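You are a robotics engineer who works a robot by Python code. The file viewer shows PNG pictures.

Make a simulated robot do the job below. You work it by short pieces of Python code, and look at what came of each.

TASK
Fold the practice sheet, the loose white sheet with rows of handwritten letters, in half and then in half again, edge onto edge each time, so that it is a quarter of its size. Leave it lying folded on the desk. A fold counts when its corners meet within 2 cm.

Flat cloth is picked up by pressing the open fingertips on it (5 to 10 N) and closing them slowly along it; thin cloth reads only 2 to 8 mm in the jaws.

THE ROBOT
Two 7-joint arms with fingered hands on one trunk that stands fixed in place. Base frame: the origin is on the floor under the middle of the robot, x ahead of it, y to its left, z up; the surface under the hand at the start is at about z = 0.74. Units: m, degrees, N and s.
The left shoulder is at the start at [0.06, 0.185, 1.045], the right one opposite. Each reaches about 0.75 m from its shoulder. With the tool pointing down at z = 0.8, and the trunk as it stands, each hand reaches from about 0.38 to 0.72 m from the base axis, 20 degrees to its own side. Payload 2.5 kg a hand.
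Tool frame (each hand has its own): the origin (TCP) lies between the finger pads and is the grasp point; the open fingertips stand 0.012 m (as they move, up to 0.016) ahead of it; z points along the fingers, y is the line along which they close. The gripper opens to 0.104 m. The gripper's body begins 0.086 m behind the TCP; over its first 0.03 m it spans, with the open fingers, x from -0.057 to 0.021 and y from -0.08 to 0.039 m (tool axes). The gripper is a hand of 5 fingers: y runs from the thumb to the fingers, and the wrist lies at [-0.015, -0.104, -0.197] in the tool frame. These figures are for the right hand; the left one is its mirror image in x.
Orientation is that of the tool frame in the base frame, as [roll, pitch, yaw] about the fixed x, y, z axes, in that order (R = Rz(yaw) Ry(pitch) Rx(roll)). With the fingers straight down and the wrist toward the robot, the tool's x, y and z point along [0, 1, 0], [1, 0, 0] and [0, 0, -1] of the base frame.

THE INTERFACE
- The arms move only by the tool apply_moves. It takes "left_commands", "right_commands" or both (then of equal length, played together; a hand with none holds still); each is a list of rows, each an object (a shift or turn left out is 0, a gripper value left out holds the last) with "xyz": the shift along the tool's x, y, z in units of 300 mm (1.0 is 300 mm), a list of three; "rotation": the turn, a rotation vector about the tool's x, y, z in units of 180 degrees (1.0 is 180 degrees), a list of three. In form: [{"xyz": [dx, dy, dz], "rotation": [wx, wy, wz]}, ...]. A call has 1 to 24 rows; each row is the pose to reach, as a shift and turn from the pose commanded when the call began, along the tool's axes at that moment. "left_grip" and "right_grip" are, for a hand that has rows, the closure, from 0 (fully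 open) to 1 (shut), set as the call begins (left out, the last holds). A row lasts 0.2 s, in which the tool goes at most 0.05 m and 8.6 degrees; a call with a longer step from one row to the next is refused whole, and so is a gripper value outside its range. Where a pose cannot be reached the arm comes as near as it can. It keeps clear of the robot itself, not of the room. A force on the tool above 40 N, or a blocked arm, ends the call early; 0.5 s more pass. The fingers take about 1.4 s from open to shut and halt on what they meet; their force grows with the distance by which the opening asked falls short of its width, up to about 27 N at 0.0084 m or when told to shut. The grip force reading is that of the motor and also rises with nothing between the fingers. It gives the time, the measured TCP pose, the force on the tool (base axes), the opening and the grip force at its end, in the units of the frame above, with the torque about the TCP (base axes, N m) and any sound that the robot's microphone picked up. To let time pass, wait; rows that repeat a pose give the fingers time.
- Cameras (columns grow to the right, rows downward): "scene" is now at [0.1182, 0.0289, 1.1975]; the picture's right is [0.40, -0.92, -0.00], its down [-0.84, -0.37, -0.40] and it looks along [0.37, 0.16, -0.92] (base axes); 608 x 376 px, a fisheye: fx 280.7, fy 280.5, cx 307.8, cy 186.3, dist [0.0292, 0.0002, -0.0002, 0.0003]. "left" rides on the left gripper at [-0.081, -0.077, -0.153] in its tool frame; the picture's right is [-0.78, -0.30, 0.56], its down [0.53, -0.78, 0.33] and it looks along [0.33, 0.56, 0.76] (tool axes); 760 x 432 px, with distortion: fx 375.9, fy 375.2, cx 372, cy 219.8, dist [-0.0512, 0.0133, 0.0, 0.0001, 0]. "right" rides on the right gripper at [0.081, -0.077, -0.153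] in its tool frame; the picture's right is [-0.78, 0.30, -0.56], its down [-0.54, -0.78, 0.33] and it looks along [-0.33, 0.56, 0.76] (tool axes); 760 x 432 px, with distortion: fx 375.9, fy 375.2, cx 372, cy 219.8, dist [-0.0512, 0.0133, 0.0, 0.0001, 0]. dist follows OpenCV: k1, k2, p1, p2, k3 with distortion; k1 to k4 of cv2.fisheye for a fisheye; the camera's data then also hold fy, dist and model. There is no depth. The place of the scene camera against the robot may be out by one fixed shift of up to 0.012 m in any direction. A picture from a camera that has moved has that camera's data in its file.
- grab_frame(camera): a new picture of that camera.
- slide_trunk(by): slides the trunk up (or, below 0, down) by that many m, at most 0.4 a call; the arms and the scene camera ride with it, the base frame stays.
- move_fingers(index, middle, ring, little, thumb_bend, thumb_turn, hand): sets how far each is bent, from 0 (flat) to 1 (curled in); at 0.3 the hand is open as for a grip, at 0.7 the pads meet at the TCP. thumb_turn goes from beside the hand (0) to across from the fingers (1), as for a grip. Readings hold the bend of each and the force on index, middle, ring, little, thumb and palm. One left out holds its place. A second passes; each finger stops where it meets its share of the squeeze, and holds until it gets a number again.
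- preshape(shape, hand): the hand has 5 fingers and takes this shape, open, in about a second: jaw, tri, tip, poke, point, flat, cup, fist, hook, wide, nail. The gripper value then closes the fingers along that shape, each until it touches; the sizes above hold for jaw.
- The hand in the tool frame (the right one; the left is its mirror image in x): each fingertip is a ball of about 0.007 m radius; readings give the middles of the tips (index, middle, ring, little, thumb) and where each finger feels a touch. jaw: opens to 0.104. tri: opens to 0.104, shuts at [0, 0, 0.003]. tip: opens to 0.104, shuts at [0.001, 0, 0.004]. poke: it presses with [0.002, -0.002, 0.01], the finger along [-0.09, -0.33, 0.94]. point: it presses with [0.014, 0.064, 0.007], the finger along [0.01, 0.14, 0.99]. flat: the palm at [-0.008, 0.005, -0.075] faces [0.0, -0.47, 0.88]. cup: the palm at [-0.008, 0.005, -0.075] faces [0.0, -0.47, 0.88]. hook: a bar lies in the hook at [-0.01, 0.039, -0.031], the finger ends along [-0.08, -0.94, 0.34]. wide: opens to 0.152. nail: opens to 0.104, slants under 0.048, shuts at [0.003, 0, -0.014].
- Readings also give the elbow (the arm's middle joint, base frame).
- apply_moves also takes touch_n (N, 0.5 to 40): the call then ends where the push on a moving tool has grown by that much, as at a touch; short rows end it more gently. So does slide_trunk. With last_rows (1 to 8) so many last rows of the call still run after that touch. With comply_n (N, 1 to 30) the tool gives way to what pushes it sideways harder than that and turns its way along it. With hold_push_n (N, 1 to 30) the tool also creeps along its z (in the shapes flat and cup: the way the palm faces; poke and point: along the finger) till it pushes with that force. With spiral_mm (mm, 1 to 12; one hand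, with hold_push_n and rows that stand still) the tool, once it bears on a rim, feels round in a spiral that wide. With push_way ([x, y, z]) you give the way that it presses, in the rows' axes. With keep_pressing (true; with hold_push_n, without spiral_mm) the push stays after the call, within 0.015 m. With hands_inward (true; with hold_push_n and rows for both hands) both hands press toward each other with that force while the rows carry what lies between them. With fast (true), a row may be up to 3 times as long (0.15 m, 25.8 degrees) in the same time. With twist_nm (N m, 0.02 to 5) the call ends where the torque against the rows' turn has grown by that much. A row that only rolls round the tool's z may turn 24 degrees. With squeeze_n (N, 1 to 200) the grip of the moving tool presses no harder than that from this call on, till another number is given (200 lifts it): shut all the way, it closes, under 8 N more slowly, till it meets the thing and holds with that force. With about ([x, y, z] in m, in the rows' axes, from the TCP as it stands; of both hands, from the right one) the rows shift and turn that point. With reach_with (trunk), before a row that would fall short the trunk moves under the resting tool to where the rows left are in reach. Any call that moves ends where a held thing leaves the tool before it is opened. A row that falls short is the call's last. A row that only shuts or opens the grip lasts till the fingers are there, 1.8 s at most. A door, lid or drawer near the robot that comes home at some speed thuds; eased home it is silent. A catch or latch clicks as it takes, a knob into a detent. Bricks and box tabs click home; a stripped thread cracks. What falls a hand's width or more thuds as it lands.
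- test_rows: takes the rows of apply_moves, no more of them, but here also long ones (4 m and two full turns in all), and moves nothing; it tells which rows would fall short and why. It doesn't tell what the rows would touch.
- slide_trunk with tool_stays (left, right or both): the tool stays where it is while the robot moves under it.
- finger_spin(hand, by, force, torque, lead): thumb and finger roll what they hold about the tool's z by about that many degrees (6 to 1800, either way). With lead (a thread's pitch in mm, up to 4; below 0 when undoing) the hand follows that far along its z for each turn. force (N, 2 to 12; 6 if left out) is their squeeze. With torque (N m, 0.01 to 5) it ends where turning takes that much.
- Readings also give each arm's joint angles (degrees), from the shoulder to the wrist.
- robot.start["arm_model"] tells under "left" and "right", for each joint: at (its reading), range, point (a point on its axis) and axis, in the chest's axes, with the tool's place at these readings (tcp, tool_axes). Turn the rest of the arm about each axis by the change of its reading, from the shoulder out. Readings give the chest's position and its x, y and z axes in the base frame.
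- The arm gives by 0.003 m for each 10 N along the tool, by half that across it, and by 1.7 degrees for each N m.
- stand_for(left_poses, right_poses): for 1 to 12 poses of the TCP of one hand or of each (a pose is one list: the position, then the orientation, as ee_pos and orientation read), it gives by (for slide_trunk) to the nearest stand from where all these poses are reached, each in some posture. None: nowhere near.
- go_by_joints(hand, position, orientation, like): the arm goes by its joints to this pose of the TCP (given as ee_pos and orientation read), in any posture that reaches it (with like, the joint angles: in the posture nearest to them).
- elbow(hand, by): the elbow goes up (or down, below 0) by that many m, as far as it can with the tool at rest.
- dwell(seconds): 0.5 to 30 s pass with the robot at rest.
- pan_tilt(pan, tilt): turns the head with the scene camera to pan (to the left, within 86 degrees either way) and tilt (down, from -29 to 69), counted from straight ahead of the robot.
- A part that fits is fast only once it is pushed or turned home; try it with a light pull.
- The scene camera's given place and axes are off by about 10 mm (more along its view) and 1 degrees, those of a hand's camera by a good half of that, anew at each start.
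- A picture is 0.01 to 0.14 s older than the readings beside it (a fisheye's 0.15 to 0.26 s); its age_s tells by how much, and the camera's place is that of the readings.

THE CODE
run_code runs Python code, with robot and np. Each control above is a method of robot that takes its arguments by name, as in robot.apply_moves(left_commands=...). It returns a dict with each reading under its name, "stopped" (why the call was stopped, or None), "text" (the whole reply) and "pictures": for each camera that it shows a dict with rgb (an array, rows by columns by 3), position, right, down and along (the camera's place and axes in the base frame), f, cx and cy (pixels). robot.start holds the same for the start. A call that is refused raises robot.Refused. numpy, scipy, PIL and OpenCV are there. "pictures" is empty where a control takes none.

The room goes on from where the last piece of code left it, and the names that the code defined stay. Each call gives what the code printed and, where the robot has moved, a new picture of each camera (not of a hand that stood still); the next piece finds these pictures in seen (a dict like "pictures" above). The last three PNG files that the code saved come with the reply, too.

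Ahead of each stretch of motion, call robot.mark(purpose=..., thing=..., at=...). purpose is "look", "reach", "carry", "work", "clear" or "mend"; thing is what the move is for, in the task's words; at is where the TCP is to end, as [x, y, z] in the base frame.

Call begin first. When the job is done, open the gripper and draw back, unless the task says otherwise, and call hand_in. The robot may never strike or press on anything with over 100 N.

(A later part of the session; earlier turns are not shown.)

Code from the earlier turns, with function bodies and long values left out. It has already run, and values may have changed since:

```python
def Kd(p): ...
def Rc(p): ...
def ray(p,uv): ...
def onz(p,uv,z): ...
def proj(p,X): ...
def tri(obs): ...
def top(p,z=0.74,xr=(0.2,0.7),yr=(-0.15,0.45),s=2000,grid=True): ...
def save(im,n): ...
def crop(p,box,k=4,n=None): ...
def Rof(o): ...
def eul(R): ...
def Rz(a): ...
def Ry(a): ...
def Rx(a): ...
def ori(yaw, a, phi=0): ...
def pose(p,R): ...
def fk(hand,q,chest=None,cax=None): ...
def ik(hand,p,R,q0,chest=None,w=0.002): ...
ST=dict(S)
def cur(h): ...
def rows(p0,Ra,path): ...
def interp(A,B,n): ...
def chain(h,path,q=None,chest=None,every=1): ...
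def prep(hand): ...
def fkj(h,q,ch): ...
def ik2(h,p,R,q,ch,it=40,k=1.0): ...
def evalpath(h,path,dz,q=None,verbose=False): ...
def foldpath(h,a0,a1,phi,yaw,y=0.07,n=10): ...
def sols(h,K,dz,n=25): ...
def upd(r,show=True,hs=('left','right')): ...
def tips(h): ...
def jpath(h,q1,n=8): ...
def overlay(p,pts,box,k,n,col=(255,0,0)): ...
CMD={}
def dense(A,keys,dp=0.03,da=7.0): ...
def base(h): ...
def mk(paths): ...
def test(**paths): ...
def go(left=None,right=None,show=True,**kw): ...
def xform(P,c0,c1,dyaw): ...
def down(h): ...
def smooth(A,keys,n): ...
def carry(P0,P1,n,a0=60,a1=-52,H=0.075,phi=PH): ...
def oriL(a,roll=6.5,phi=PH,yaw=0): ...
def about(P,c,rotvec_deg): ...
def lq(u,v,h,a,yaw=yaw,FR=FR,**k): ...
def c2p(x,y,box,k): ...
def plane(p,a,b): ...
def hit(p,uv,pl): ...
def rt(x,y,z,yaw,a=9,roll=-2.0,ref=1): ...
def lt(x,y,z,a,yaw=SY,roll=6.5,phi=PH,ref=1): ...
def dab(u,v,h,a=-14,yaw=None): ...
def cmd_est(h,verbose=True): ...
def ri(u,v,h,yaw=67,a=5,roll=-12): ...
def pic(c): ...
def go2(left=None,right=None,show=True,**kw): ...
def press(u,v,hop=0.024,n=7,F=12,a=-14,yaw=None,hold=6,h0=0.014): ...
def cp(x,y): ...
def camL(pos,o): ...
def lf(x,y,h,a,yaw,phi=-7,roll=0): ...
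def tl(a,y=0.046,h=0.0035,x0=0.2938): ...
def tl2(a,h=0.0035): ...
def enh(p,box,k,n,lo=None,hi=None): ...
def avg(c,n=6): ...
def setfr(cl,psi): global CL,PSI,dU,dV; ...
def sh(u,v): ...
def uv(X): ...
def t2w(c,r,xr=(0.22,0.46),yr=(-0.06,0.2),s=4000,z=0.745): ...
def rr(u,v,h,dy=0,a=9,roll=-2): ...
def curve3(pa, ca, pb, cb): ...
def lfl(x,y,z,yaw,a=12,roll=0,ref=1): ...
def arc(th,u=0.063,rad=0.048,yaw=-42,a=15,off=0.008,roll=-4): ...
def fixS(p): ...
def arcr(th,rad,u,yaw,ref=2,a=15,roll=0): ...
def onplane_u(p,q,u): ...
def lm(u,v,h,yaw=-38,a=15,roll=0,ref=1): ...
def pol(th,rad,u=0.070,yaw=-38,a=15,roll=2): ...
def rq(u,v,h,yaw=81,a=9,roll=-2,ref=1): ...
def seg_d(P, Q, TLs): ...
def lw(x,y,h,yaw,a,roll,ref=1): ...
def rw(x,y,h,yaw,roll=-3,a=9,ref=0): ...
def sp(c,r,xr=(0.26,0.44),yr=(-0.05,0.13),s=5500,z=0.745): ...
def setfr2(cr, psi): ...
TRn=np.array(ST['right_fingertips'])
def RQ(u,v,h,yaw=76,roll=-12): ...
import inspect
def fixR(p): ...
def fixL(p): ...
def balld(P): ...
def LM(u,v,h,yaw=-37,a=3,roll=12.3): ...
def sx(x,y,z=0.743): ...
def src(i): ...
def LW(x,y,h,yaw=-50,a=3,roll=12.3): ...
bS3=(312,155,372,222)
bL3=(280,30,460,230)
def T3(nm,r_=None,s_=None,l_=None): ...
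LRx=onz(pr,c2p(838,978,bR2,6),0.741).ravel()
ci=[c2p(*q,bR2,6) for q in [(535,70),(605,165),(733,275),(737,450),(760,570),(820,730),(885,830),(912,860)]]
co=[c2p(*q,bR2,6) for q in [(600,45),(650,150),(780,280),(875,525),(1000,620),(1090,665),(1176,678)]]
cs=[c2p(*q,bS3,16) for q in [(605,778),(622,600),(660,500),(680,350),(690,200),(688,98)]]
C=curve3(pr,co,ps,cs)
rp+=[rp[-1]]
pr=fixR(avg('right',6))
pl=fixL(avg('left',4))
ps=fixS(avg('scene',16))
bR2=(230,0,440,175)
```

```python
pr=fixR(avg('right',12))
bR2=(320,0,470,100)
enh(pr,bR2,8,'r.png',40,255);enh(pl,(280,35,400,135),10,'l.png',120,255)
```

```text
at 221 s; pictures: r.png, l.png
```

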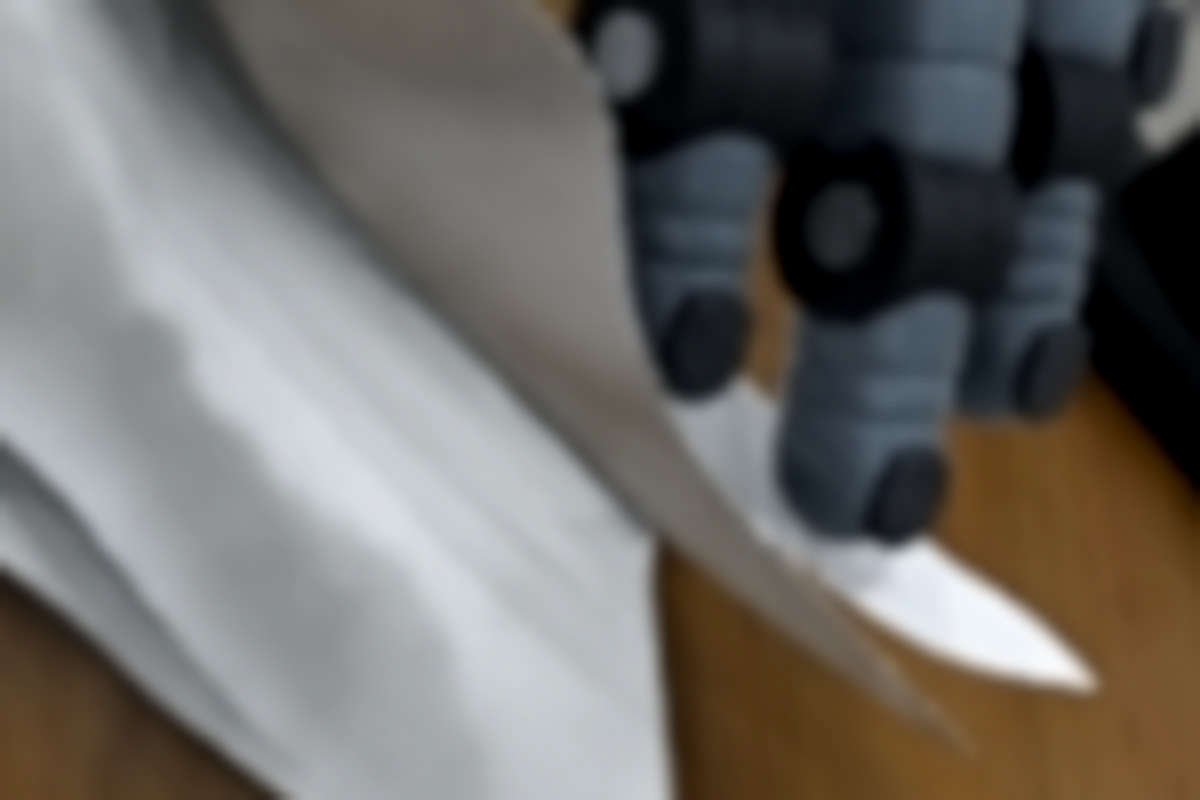

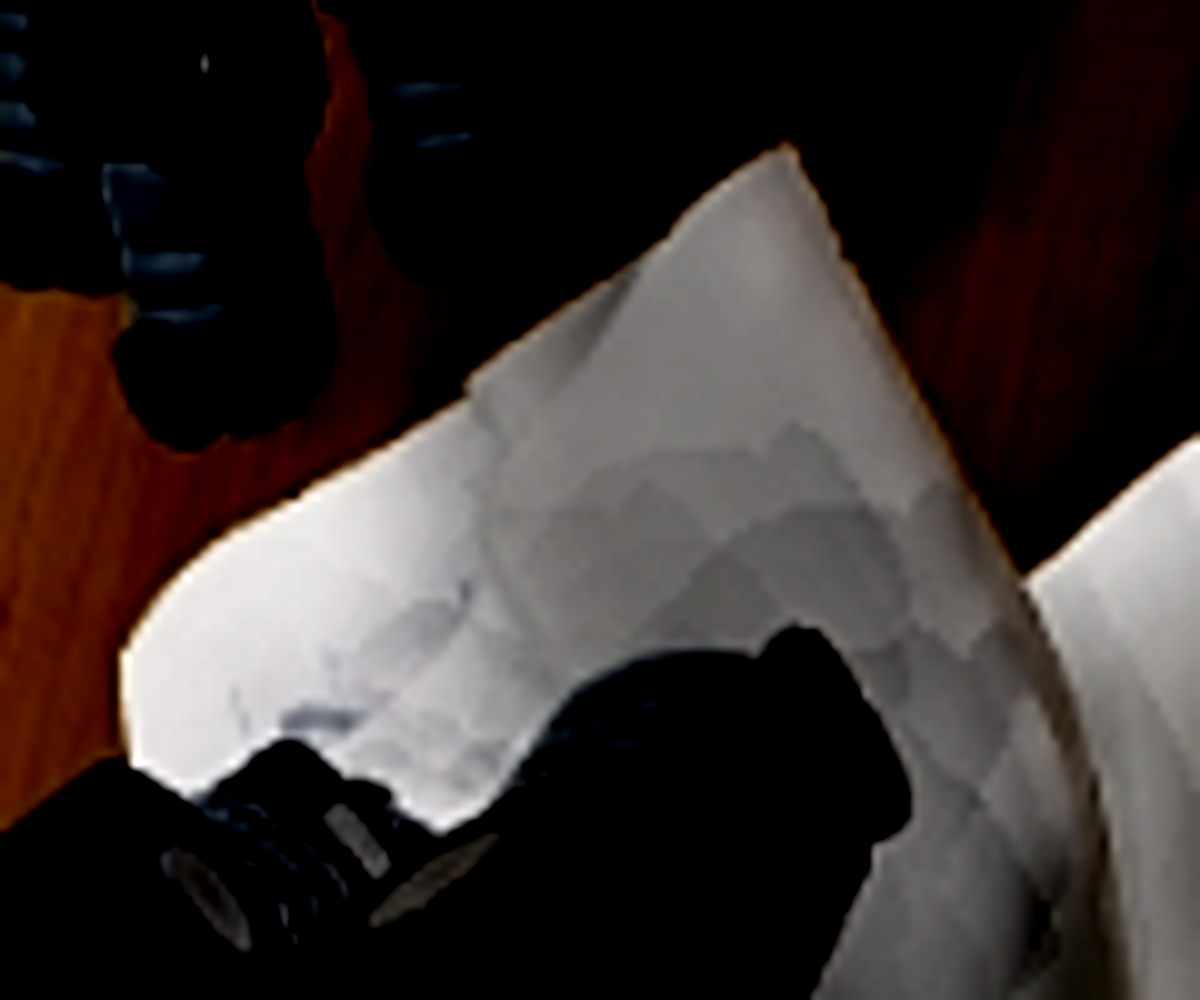

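```python
ULx=T3('UL',(972,750),(803,262));LLx=T3('LL',(1098,688),(688,98))
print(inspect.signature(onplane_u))
for u_ in (0.093,0.098,0.103):
    print(u_,uv(onplane_u(pr,[c2p(*q,bR2,8) for q in [(675,795),(657,650),(655,540)]],u_)))
LRx=onz(pr,c2p(1066,828,(230,0,440,175),6),0.741).ravel();print('LR',uv(LRx))
CRx,e=tri([(pr,c2p(336,290,(230,0,440,175),6)),(ps,c2p(622,958,bS3,16)),(pl,c2p(898,205,(260,30,460,230),5))]);print('CR',uv(CRx),e)
CLx,e=tri([(ps,c2p(590,765,bS3,16)),(pl,c2p(790,146,(280,35,400,135),10))]);print('CL',uv(CLx),e)
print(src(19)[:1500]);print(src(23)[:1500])
```

```text
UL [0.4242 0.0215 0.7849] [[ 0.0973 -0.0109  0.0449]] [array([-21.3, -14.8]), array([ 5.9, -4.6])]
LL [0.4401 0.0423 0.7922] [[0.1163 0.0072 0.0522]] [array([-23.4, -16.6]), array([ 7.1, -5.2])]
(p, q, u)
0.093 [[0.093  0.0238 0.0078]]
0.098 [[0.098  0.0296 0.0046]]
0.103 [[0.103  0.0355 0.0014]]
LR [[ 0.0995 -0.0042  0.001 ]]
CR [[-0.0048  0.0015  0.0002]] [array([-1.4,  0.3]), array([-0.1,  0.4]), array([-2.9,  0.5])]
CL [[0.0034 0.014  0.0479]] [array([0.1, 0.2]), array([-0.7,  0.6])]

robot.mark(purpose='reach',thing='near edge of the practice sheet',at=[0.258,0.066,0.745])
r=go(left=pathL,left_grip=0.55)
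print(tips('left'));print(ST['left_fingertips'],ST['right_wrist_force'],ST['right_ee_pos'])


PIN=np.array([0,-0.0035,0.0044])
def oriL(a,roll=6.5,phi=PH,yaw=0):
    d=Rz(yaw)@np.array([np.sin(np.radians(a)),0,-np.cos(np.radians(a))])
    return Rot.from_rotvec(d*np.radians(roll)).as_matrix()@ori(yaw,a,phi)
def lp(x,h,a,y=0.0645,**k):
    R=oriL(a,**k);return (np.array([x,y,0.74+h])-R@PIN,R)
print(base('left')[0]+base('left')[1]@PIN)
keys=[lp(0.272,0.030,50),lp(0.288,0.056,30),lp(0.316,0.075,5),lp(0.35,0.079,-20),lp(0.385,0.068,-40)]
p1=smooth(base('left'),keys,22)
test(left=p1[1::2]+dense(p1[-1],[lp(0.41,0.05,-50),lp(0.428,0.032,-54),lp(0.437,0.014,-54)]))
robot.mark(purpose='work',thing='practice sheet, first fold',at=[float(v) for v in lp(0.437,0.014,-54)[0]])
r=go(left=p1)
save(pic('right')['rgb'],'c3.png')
at 221 s; pictures: none, as the robot has not moved
```

```python
ULx,e=tri([(pr,c2p(972,750,bR2,8)),(ps,c2p(803,262,bS3,16)),(pl,c2p(122,655,(280,35,400,135),10))]);print('UL',uv(ULx),e)
LLx,e=tri([(pr,c2p(1098,688,bR2,8)),(ps,c2p(688,98,bS3,16))]);print('LL',uv(LLx),e)
print(np.linalg.norm(ULx-LLx),np.linalg.norm(ULx-CLx),np.linalg.norm(LLx-CLx),np.linalg.norm(LRx-CRx))
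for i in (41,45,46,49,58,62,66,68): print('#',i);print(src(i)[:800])
```

```text
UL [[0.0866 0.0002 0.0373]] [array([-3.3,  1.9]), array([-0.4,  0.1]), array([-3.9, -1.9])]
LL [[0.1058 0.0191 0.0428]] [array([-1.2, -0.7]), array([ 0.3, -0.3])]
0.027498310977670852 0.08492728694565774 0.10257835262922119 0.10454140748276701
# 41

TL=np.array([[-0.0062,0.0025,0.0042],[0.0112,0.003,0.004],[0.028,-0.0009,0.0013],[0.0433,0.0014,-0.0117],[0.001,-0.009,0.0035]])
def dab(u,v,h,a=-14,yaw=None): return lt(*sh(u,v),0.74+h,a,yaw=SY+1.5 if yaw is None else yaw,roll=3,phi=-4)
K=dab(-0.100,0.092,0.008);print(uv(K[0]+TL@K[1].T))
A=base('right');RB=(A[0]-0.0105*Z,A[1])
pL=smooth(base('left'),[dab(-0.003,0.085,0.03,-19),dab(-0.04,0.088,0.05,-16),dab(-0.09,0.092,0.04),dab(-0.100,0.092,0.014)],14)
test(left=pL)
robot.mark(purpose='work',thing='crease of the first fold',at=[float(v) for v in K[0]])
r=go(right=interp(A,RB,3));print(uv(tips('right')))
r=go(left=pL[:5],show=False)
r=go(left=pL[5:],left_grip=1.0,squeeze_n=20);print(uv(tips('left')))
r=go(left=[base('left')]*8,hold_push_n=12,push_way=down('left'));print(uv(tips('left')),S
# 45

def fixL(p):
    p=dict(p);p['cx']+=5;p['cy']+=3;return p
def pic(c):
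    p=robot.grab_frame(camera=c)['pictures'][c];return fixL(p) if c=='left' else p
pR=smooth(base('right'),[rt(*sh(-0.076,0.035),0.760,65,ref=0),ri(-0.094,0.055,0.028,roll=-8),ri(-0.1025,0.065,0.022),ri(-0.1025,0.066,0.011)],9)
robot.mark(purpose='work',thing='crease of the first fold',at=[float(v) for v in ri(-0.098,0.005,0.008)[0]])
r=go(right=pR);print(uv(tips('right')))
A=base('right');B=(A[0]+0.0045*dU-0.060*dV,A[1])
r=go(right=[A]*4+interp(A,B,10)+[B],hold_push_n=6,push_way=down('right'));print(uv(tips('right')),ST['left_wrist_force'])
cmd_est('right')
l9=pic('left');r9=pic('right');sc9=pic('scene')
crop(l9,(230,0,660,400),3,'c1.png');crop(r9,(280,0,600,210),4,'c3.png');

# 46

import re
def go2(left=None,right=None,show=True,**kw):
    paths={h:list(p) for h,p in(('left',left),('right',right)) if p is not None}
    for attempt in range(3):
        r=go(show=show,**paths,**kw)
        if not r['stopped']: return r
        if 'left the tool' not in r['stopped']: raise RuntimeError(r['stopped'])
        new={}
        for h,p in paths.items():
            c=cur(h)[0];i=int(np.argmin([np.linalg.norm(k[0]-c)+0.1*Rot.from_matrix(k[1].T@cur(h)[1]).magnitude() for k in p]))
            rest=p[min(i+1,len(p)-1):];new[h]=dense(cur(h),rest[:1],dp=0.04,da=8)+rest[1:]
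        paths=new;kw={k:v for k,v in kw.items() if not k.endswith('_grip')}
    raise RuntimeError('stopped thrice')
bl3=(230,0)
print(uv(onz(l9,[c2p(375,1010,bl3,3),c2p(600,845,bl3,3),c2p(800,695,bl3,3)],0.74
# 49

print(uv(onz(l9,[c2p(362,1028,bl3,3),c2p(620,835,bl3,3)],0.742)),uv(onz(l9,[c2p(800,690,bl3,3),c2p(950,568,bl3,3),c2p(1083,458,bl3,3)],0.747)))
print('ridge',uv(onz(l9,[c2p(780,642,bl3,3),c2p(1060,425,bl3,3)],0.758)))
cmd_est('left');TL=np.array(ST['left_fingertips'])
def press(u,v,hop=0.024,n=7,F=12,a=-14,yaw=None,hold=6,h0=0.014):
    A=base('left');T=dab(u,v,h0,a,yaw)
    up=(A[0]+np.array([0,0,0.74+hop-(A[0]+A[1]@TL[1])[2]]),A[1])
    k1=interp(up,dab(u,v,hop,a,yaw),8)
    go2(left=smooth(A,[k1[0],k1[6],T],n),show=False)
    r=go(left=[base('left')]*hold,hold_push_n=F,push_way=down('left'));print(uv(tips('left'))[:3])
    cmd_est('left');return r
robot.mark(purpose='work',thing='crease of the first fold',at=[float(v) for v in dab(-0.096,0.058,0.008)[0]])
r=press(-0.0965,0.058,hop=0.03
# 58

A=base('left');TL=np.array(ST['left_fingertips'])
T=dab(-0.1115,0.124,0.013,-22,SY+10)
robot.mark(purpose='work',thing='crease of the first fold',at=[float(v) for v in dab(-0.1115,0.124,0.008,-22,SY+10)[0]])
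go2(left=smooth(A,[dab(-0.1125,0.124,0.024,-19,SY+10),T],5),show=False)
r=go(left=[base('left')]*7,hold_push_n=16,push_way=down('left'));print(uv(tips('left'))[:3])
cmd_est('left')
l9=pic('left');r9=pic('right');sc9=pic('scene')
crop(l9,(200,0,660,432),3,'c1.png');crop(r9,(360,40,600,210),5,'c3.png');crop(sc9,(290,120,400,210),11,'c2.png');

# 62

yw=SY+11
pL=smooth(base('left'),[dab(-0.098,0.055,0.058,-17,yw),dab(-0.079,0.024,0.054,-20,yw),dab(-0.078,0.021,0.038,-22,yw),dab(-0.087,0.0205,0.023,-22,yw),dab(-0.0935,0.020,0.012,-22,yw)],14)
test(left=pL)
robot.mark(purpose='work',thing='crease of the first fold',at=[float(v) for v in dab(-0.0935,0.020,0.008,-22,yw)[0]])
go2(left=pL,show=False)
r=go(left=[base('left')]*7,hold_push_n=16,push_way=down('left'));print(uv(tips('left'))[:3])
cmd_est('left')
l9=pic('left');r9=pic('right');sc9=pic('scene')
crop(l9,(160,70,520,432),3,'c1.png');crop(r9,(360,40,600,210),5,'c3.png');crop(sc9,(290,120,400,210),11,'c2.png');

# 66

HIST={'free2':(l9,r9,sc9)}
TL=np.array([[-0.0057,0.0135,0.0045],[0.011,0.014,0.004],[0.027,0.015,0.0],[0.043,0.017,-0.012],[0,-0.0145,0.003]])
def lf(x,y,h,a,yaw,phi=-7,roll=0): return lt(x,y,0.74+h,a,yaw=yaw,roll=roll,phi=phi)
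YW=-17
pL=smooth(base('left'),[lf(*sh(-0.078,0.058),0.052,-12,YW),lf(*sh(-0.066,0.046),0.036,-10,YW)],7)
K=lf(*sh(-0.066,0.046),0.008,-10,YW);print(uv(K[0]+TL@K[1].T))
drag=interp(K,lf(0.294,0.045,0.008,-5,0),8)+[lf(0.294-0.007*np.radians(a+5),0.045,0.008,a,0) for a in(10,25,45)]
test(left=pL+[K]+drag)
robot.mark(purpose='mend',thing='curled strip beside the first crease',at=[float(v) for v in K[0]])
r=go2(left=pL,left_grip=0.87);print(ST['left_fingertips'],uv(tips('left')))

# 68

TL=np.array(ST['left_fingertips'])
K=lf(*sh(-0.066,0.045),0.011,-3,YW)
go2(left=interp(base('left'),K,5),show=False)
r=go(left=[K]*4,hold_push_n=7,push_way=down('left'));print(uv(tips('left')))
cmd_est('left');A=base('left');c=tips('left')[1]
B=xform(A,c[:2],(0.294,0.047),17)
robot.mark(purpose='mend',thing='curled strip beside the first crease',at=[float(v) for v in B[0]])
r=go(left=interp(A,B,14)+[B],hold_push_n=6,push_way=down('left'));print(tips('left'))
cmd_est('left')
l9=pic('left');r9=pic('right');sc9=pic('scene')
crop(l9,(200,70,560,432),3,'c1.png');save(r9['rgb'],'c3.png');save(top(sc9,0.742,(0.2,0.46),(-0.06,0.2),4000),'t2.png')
at 221 s; pictures: none, as the robot has not moved
```

```python
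psi=np.degrees(np.arctan2(*(LRx-CRx)[1::-1]));print(CRx,LRx,psi)
setfr2(CRx[:2],psi)
print('UL',uv(ULx),'LL',uv(LLx),'CL',uv(CLx),'LR',uv(LRx));print(uv(tips('left')))
def RM(u,v,h,yaw=76,roll=0): return rq(u,v,h,yaw=yaw,roll=roll,ref=1)
B=base('right');print(uv(B[0]+TRn@B[1].T))
T=RM(0.043,0.003,0.002)
rp=smooth(B,[RM(0.07,-0.024,0.022,76,-4),RM(0.047,-0.006,0.018),RM(0.043,0.003,0.015)],7)+[RM(0.043,0.003,0.008),RM(0.043,0.003,0.004),T,T]
for P in rp: print(np.round(uv(P[0]+TRn@P[1].T)[:3],3).tolist())
test(right=rp)
```

```text
[0.3213 0.0177 0.7402] [0.4253 0.0284 0.741 ] 5.908847197309223
UL [[0.0913 0.0037 0.0373]] LL [[0.1095 0.0237 0.0428]] CL [[0.0076 0.0129 0.0479]] LR [[0.1045 0.     0.001 ]]
[[0.0612 0.029  0.0353]
 [0.0864 0.0335 0.0356]
 [0.0982 0.0525 0.0434]
 [0.1016 0.0826 0.0582]
 [0.0115 0.0438 0.0484]]
[[ 0.0788 -0.0332  0.026 ]
 [ 0.1044 -0.0283  0.0283]
 [ 0.1196 -0.0448  0.0353]
 [ 0.1304 -0.0722  0.0481]
 [-0.0663 -0.1341  0.0568]]
[[0.071, -0.033, 0.025], [0.097, -0.028, 0.027], [0.112, -0.045, 0.033]]
[[0.061, -0.032, 0.023], [0.086, -0.028, 0.025], [0.102, -0.044, 0.031]]
[[0.049, -0.03, 0.022], [0.074, -0.025, 0.023], [0.09, -0.042, 0.028]]
[[0.037, -0.025, 0.021], [0.062, -0.021, 0.021], [0.078, -0.037, 0.026]]
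[[0.027, -0.018, 0.021], [0.052, -0.013, 0.02], [0.068, -0.03, 0.024]]
[[0.02, -0.009, 0.019], [0.046, -0.004, 0.018], [0.062, -0.021, 0.021]]
[[0.017, -0.002, 0.016], [0.043, 0.003, 0.015], [0.059, -0.014, 0.019]]
[[0.017, -0.002, 0.009], [0.043, 0.003, 0.008], [0.059, -0.014, 0.012]]
[[0.017, -0.002, 0.005], [0.043, 0.003, 0.004], [0.059, -0.014, 0.008]]
[[0.017, -0.002, 0.003], [0.043, 0.003, 0.002], [0.059, -0.014, 0.006]]
[[0.017, -0.002, 0.003], [0.043, 0.003, 0.002], [0.059, -0.014, 0.006]]
every row is in reach
right fingertips at the last pose, as now bent (base frame): [[0.339, 0.015, 0.742], [0.364, 0.023, 0.743], [0.382, 0.009, 0.745], [0.398, -0.018, 0.756], [0.21, -0.1, 0.789]]
at 221 s; pictures: scene
```

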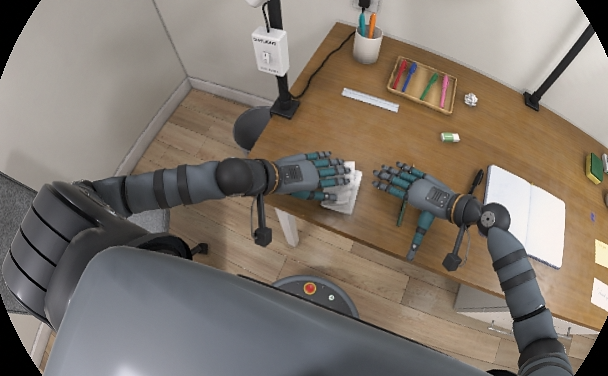

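```python
T=RM(0.043,0.004,0.002,80,0)
rp=smooth(B,[RM(0.07,-0.024,0.022,77,-4),RM(0.047,-0.005,0.018,79),RM(0.043,0.004,0.015,80)],7)+[RM(0.043,0.004,0.008,80),RM(0.043,0.004,0.004,80),T,T,T]
robot.mark(purpose='reach',thing='practice sheet: hold the bottom edge',at=[float(v) for v in T[0]])
r=go2(right=rp)
print(uv(tips('right'))[:3],ST['right_mean force'])
pr=fixR(avg('right',4));pl=fixL(avg('left',4));ps=fixS(avg('scene',12))
bR2=(320,0,580,200)
enh(pr,bR2,4,'r.png',20,255);enh(ps,bS3,16,'s.png',40,255);enh(pl,(260,30,480,230),5,'l.png',20,255)
```

```text
stopped: None t 223.7 chest [0.0026, -0.0004, 1.1677]
right [0.3358, -0.0714, 0.7109] [170.3, 0.2, 170.0] F [-0.1, -0.9, 3.2] w 0.1652 g 0.5 ff [0.7, 0.2, 0.0, 0.0, 0.0, 0.0] q [13.0, 39.9, -45.1, 94.6, -100.3, 47.3, 116.6]
[[ 0.0187 -0.0019  0.0062]
 [ 0.0431  0.0037  0.0068]
 [ 0.0605 -0.0121  0.0085]] [-0.05, -0.64, 3.86]
at 224 s; pictures: scene, right, r.png, s.png, l.png
```

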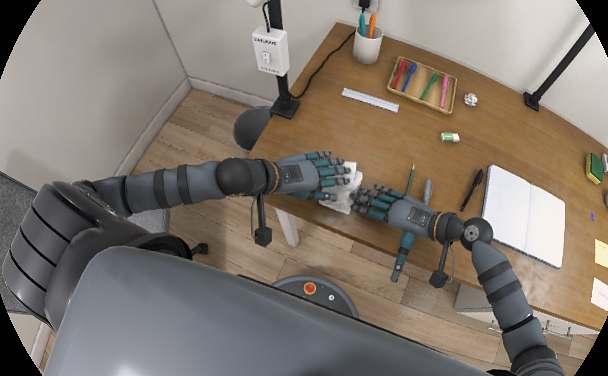

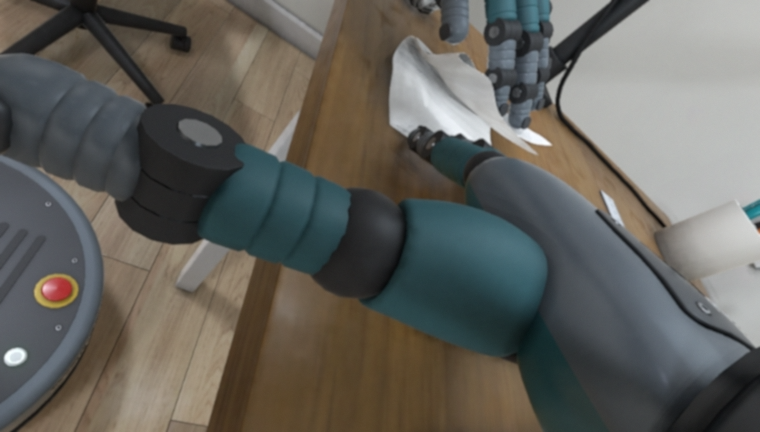

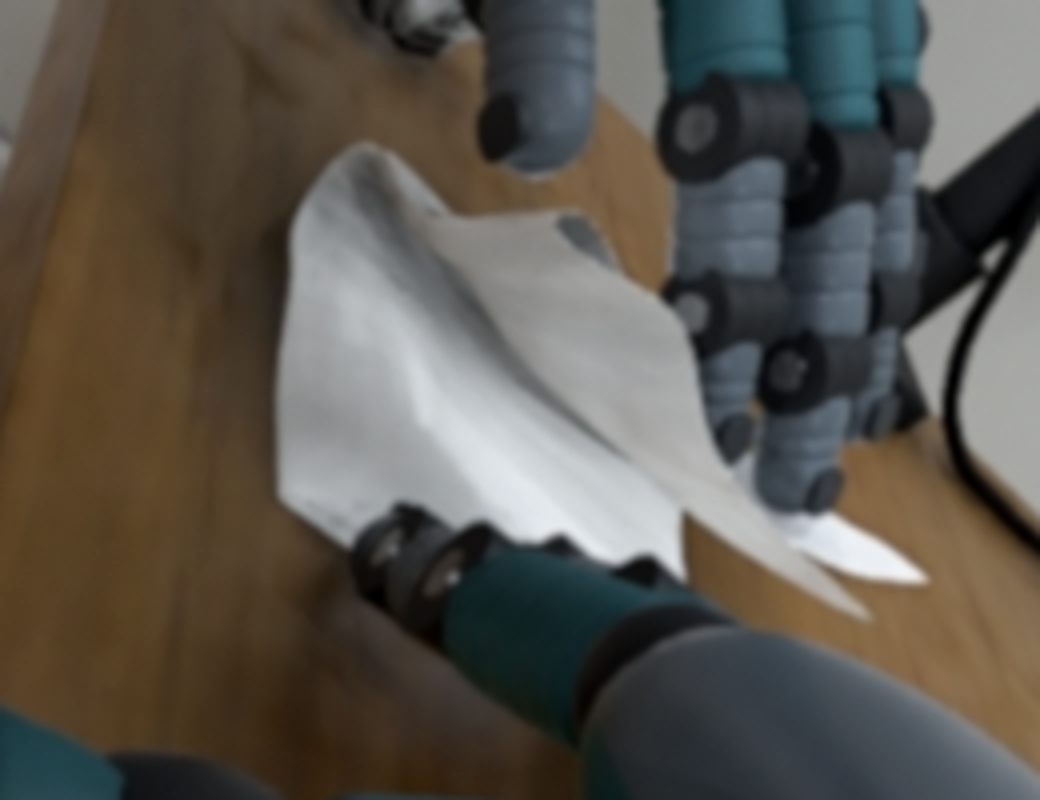

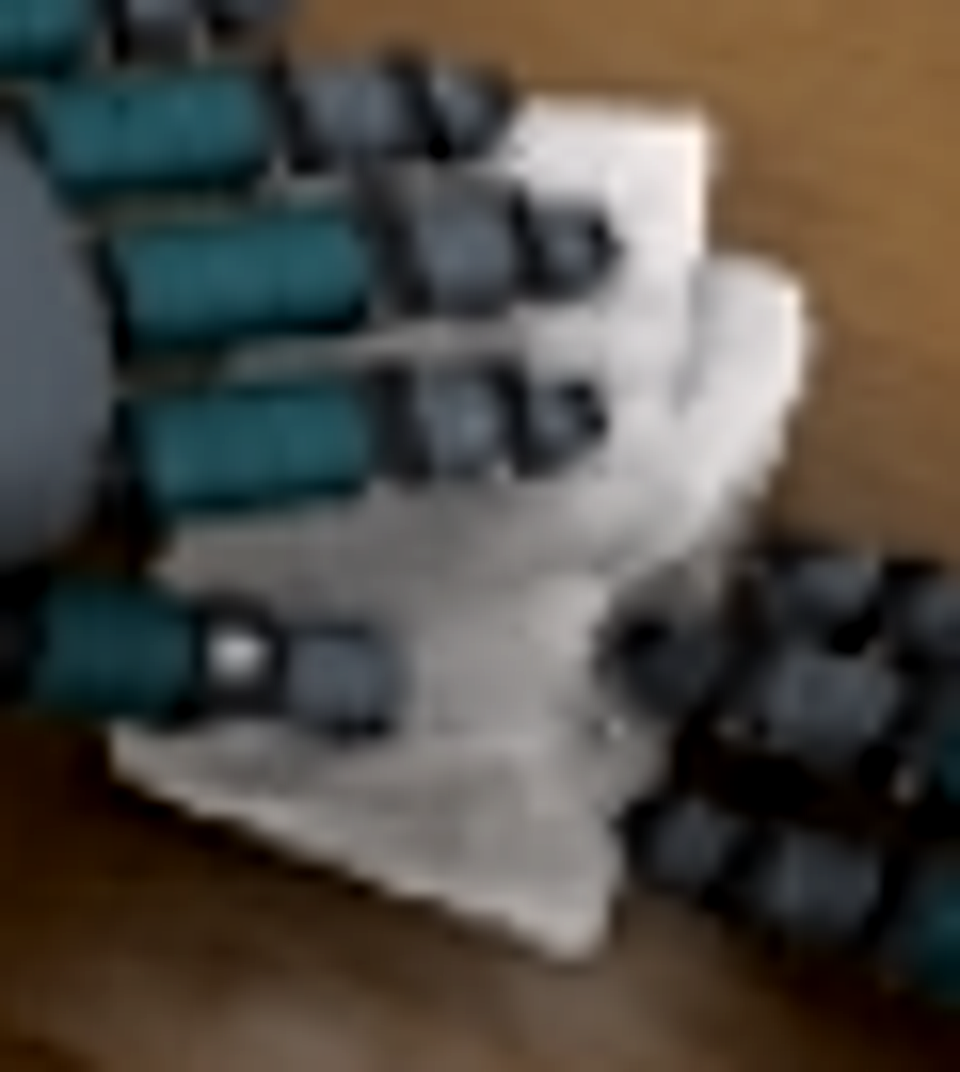

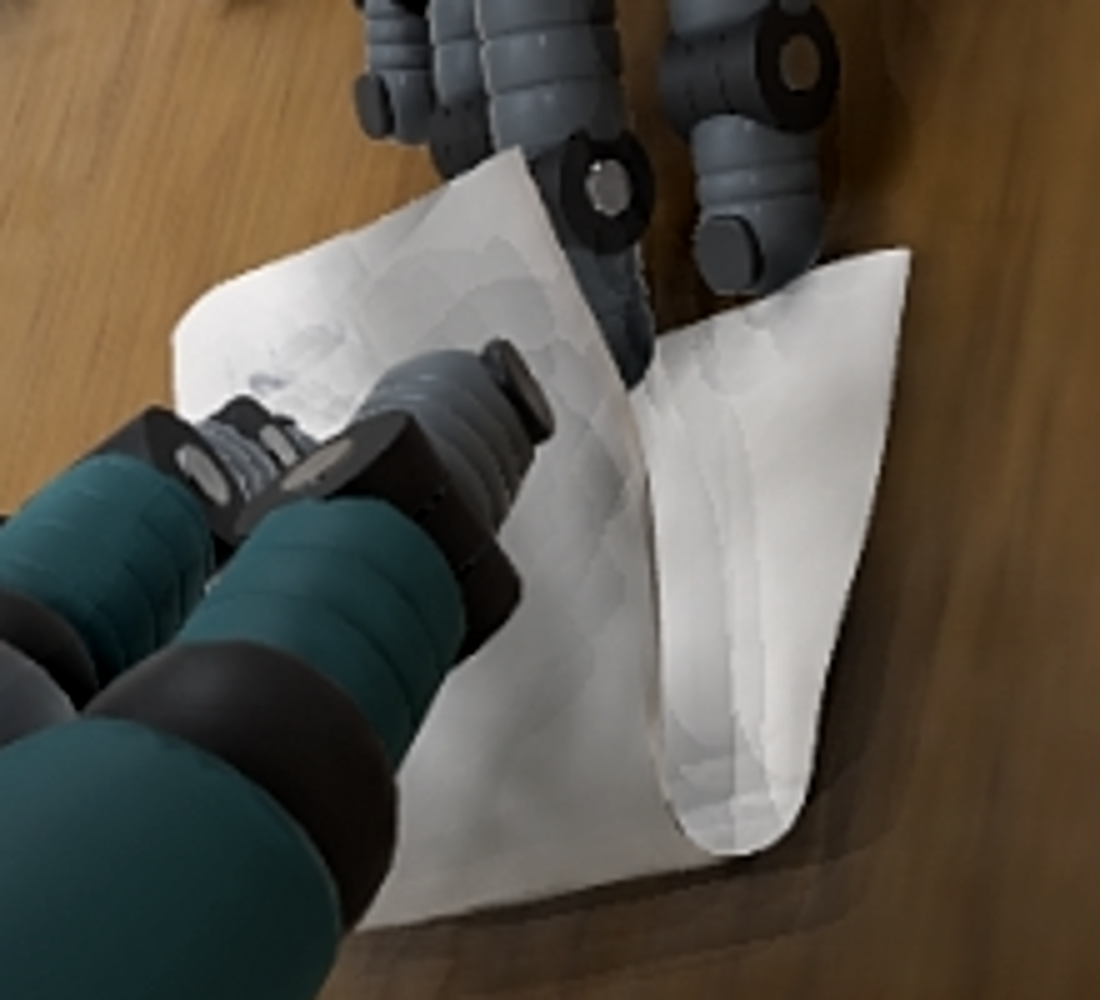

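```python
CRx,e=tri([(pr,c2p(280,497,bR2,4)),(ps,c2p(590,958,bS3,16)),(pl,c2p(908,250,(260,30,480,230),5))]);print('CR',uv(CRx),e)
print(uv(onz(pl,[c2p(*q,(260,30,480,230),5) for q in [(815,265),(755,297),(655,340)]],0.741)))
lp=smooth(base('left'),[LM(0.093,0.031,0.032,-50),LM(0.098,0.028,0.025,-50),LM(0.099,0.0275,0.017,-50)],8)
lp+=[lp[-1]]
robot.mark(purpose='work',thing='practice sheet: lay the left edge onto the right edge',at=[float(v) for v in lp[-1][0]])
r=go2(left=lp)
print(uv(tips('left')));print(uv(tips('right'))[:3])
pr=fixR(avg('right',4));pl=fixL(avg('left',4));ps=fixS(avg('scene',12))
enh(pr,bR2,4,'r.png',20,255);enh(ps,bS3,16,'s.png',40,255);enh(pl,(260,30,480,230),5,'l.png',20,255)
```

```text
CR [[-0.0005  0.0044 -0.0008]] [array([-3.5,  0.3]), array([-0.1,  0. ]), array([-4. , -0.6])]
[[0.0081 0.0044 0.001 ]
 [0.0168 0.0053 0.001 ]
 [0.0325 0.0053 0.001 ]]
stopped: stopped in row 2 (right hand): the held thing left the tool; the commanded pose is now the measured one t 224.5 chest [0.0025, -0.0, 1.1678]
left [0.3331, 0.1393, 0.7476] [177.0, -12.5, 40.1] F [0.0, 0.1, -0.5] w 0.0391 g 0.0 ff [0.1, 0.0, 0.1, 0.1, 0.0, 0.0] q [-0.7, 54.1, -43.4, 121.9, 19.8, -40.9, 5.5]
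stopped: stopped in row 2 (right hand): the held thing left the tool; the commanded pose is now the measured one t 225.4 chest [0.0028, -0.0001, 1.1677]
left [0.3337, 0.1376, 0.748] [177.2, -12.4, 40.1] F [0.8, -0.1, 0.2] w 0.0391 g 0.0 ff [0.0, 0.0, 0.0, 0.0, 0.0, 0.1] q [-0.4, 53.6, -43.6, 121.6, 19.7, -41.2, 5.4]
stopped: None t 227.1 chest [0.003, -0.0003, 1.1677]
left [0.3452, 0.1324, 0.7315] [177.2, -12.5, 40.1] F [-0.3, -0.2, 0.0] w 0.0391 g 0.2 ff [0.0, 0.0, 0.1, 0.0, 0.0, 0.0] q [1.8, 50.2, -45.3, 116.3, 20.0, -39.6, 3.2]
[[0.0738 0.0231 0.0182]
 [0.099  0.0275 0.0185]
 [0.1107 0.0465 0.0264]
 [0.1141 0.0765 0.0413]
 [0.024  0.0378 0.0311]]
[[ 0.0166 -0.0017  0.0085]
 [ 0.0411  0.0054  0.0086]
 [ 0.0589 -0.0098  0.0117]]
at 227 s; pictures: scene, left, r.png, s.png, l.png
```

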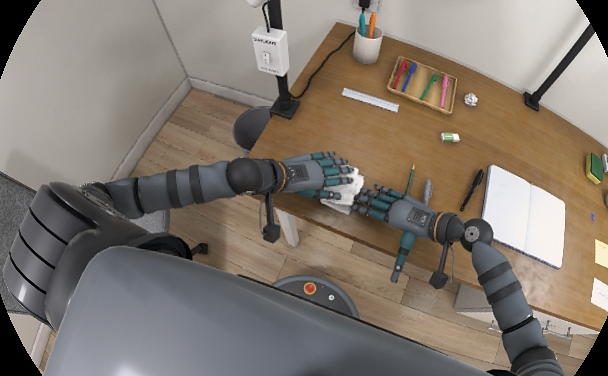

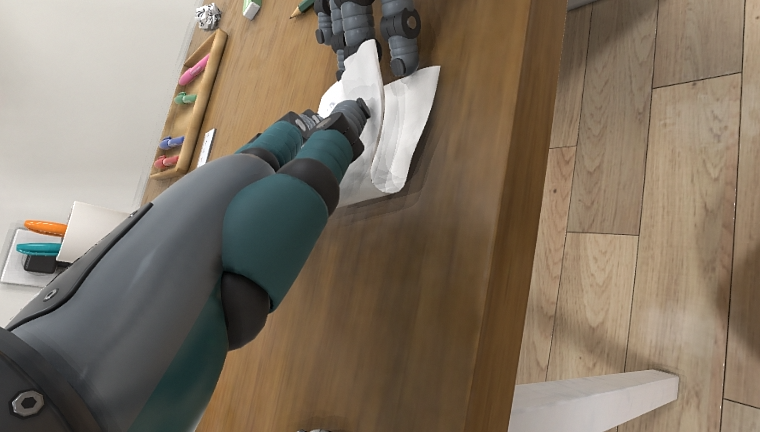

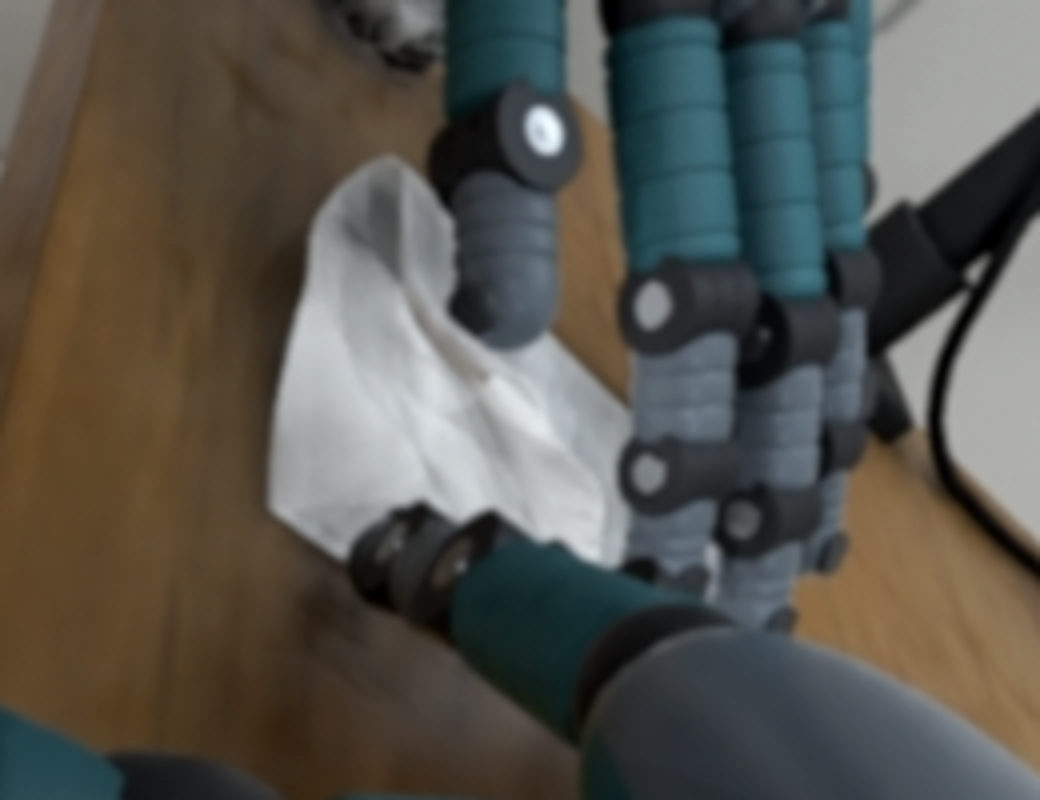

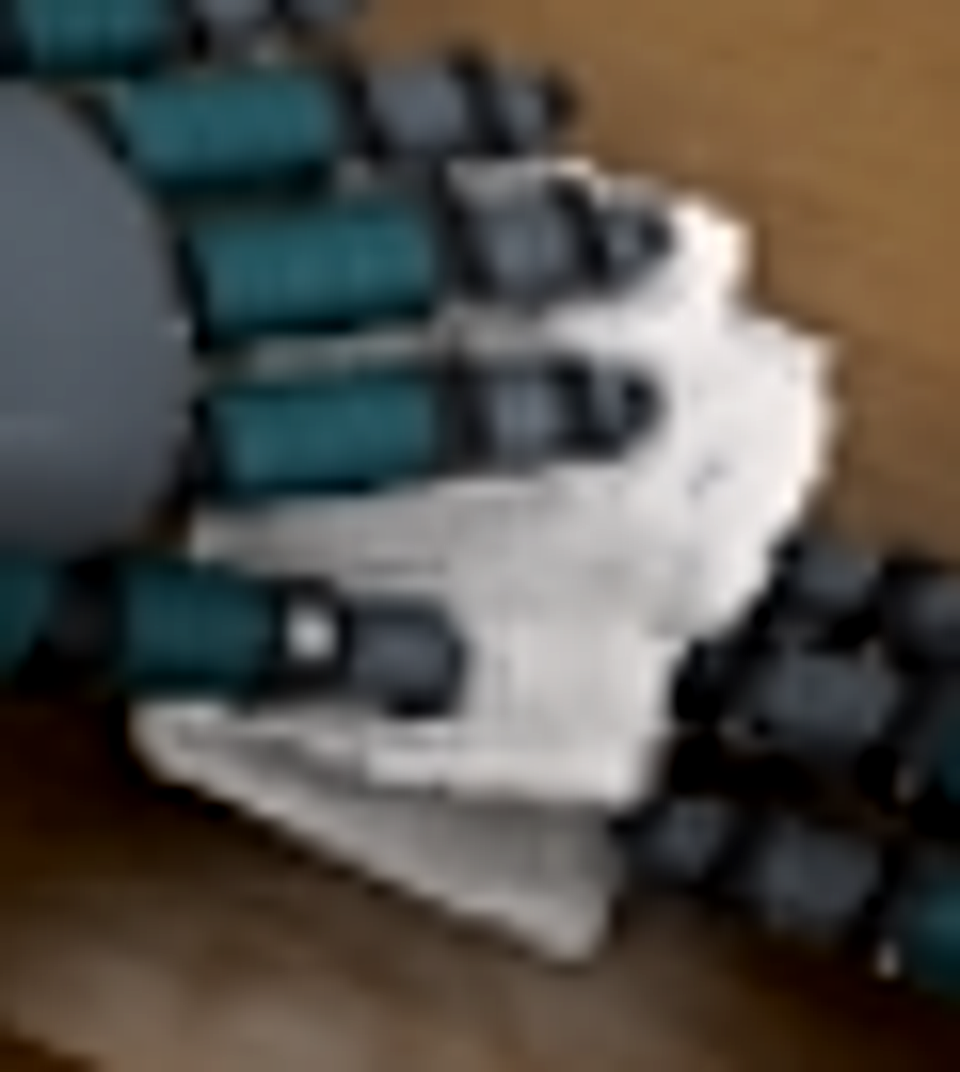

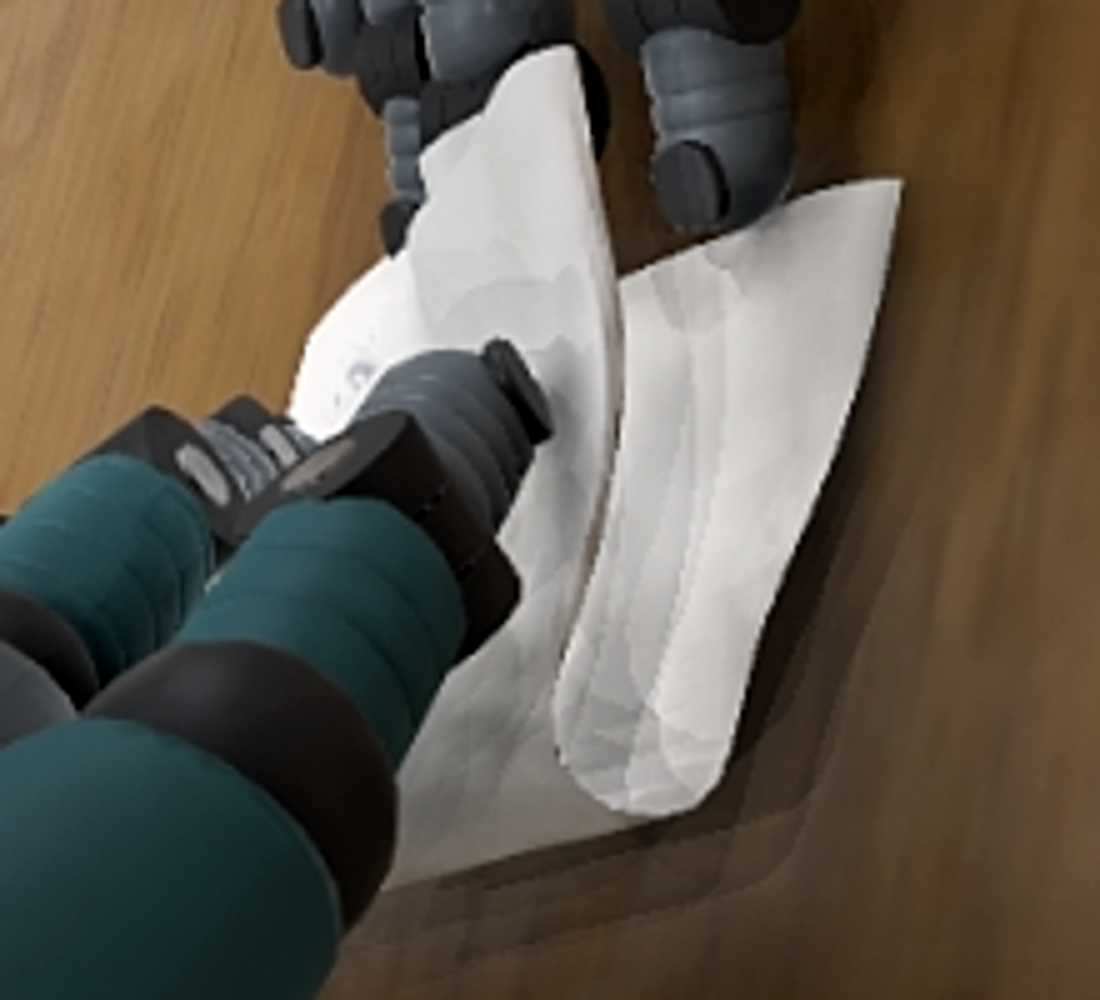

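```python
bL3=(260,30,480,230)
def T3(nm,r_=None,s_=None,l_=None,kr=4):
    obs=[]
    if r_: obs.append((pr,c2p(*r_,bR2,kr)))
    if s_: obs.append((ps,c2p(*s_,bS3,16)))
    if l_: obs.append((pl,c2p(*l_,bL3,5)))
    X,e=tri(obs);print(nm,X,uv(X),e);return X
CRx=T3('CR',(268,503),(585,962),(903,179))
CLx=T3('CL',(487,378),(635,803),(572,45))
ULx=T3('UL',None,(835,345),(308,340))
LPx=T3('loop',(385,155),(135,725),(650,815))
for z in (0.748,0.752,0.756): print('LL',uv(onz(ps,c2p(750,232,bS3,16),z)))
print('bottom edge',uv(onz(pl,[c2p(*q,bL3,5) for q in [(790,200),(720,238),(620,278)]],0.742)))
print('bottom spine',uv(onz(ps,[c2p(*q,bS3,16) for q in [(400,885),(170,778)]],0.744)))
save(top(ps,0.75,(0.29,0.46),(-0.03,0.14),5500),'s.png')
```

```text
CR [0.3194 0.0224 0.7407] [[-0.0014  0.0049  0.0007]] [array([-3.3,  0.1]), array([0., 0.]), array([-4. , -0.2])]
CL [0.3304 0.0244 0.7739] [[0.0097 0.0058 0.0339]] [array([-3.3,  1. ]), array([-0. ,  0.1]), array([-4.5, -0.8])]
UL [0.4183 0.0193 0.7426] [[ 0.0967 -0.0084  0.0026]] [array([0.6, 1.1]), array([-3.,  3.])]
loop [0.3188 0.0905 0.7628] [[0.005  0.0727 0.0228]] [array([-9.7,  1.8]), array([-0.4, -0.1]), array([-14.9,  -4.8])]
LL [[0.1099 0.0099 0.008 ]]
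LL [[0.1077 0.0101 0.012 ]]
LL [[0.1055 0.0102 0.016 ]]
bottom edge [[0.0091 0.0037 0.002 ]
 [0.0183 0.0044 0.002 ]
 [0.033  0.0036 0.002 ]]
bottom spine [[0.0005 0.0321 0.004 ]
 [0.0059 0.0664 0.004 ]]
at 227 s; pictures: s.png
```

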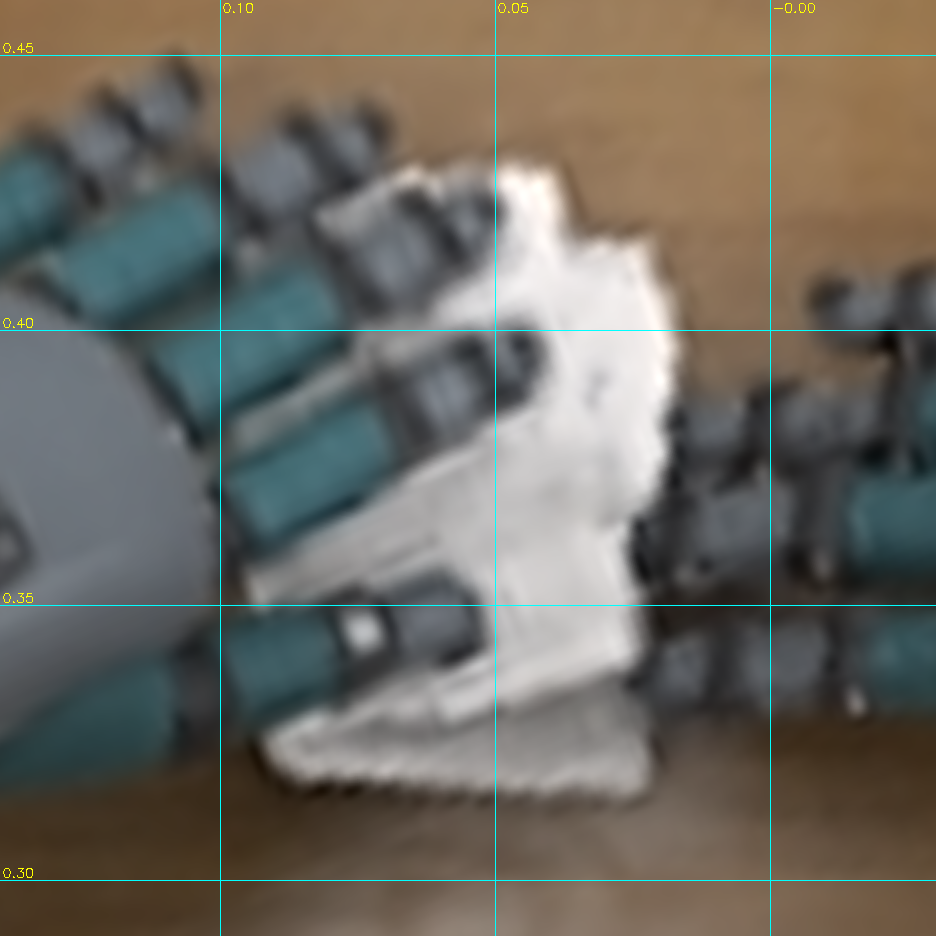

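```python
_go=go
def go(left=None,right=None,show=True,**kw):
    r=_go(left=left,right=right,show=show,**kw)
    if r['stopped']:
        CMD['left']=None;CMD['right']=None
    return r
cmd_est('right');cmd_est('left')
def RI(u,v,h,yaw=72,roll=-3,a=9): return rq(u,v,h,yaw=yaw,a=a,roll=roll,ref=0)
B=base('right');print(uv(B[0]+TRn@B[1].T)[:3])
keys=[RI(0.018,-0.013,0.010,80,0),RI(0.018,-0.028,0.016,79,-1),RI(0.019,-0.031,0.036,77,-2),RI(0.023,-0.014,0.051,74),RI(0.028,0.010,0.049,72),RI(0.029,0.018,0.043,72)]
rp=smooth(B,keys,14)
for P in rp: print(np.round(uv(P[0]+TRn@P[1].T)[:3],3).tolist(), np.round(np.linalg.norm((P[0]+TRn@P[1].T)[:4,None]-tips('left')[None],axis=2).min(),3))
test(right=rp)
```

```text
cmd offset right [ 0.0012 -0.0017 -0.0006]
cmd offset left [-0.001   0.0001 -0.0007]
[[ 0.0174 -0.0025  0.0083]
 [ 0.0427  0.0042  0.0075]
 [ 0.0598 -0.0115  0.0112]]
[[0.018, -0.007, 0.009], [0.043, -0.0, 0.008], [0.06, -0.016, 0.012]] 0.04
[[0.018, -0.012, 0.01], [0.043, -0.006, 0.009], [0.06, -0.021, 0.013]] 0.043
[[0.018, -0.02, 0.011], [0.043, -0.013, 0.01], [0.06, -0.029, 0.014]] 0.048
[[0.018, -0.027, 0.015], [0.043, -0.02, 0.014], [0.06, -0.036, 0.018]] 0.053
[[0.018, -0.031, 0.022], [0.044, -0.025, 0.021], [0.06, -0.042, 0.026]] 0.057
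[[0.019, -0.032, 0.031], [0.044, -0.027, 0.031], [0.061, -0.043, 0.035]] 0.059
[[0.02, -0.029, 0.04], [0.045, -0.024, 0.04], [0.061, -0.04, 0.045]] 0.059
[[0.021, -0.022, 0.047], [0.047, -0.018, 0.047], [0.063, -0.035, 0.052]] 0.057
[[0.023, -0.014, 0.051], [0.049, -0.01, 0.051], [0.064, -0.027, 0.056]] 0.053
[[0.025, -0.005, 0.053], [0.051, -0.002, 0.053], [0.066, -0.019, 0.057]] 0.048
[[0.027, 0.002, 0.052], [0.053, 0.006, 0.052], [0.067, -0.012, 0.057]] 0.041
[[0.028, 0.009, 0.05], [0.054, 0.012, 0.05], [0.068, -0.006, 0.054]] 0.034
[[0.029, 0.014, 0.046], [0.055, 0.017, 0.046], [0.069, -0.001, 0.051]] 0.029
[[0.029, 0.018, 0.043], [0.055, 0.021, 0.043], [0.07, 0.003, 0.048]] 0.024
every row is in reach
right fingertips at the last pose, as now bent (base frame): [[0.349, 0.038, 0.782], [0.373, 0.044, 0.784], [0.39, 0.028, 0.787], [0.404, 0.001, 0.799], [0.21, -0.067, 0.824]]
at 227 s; pictures: scene
```

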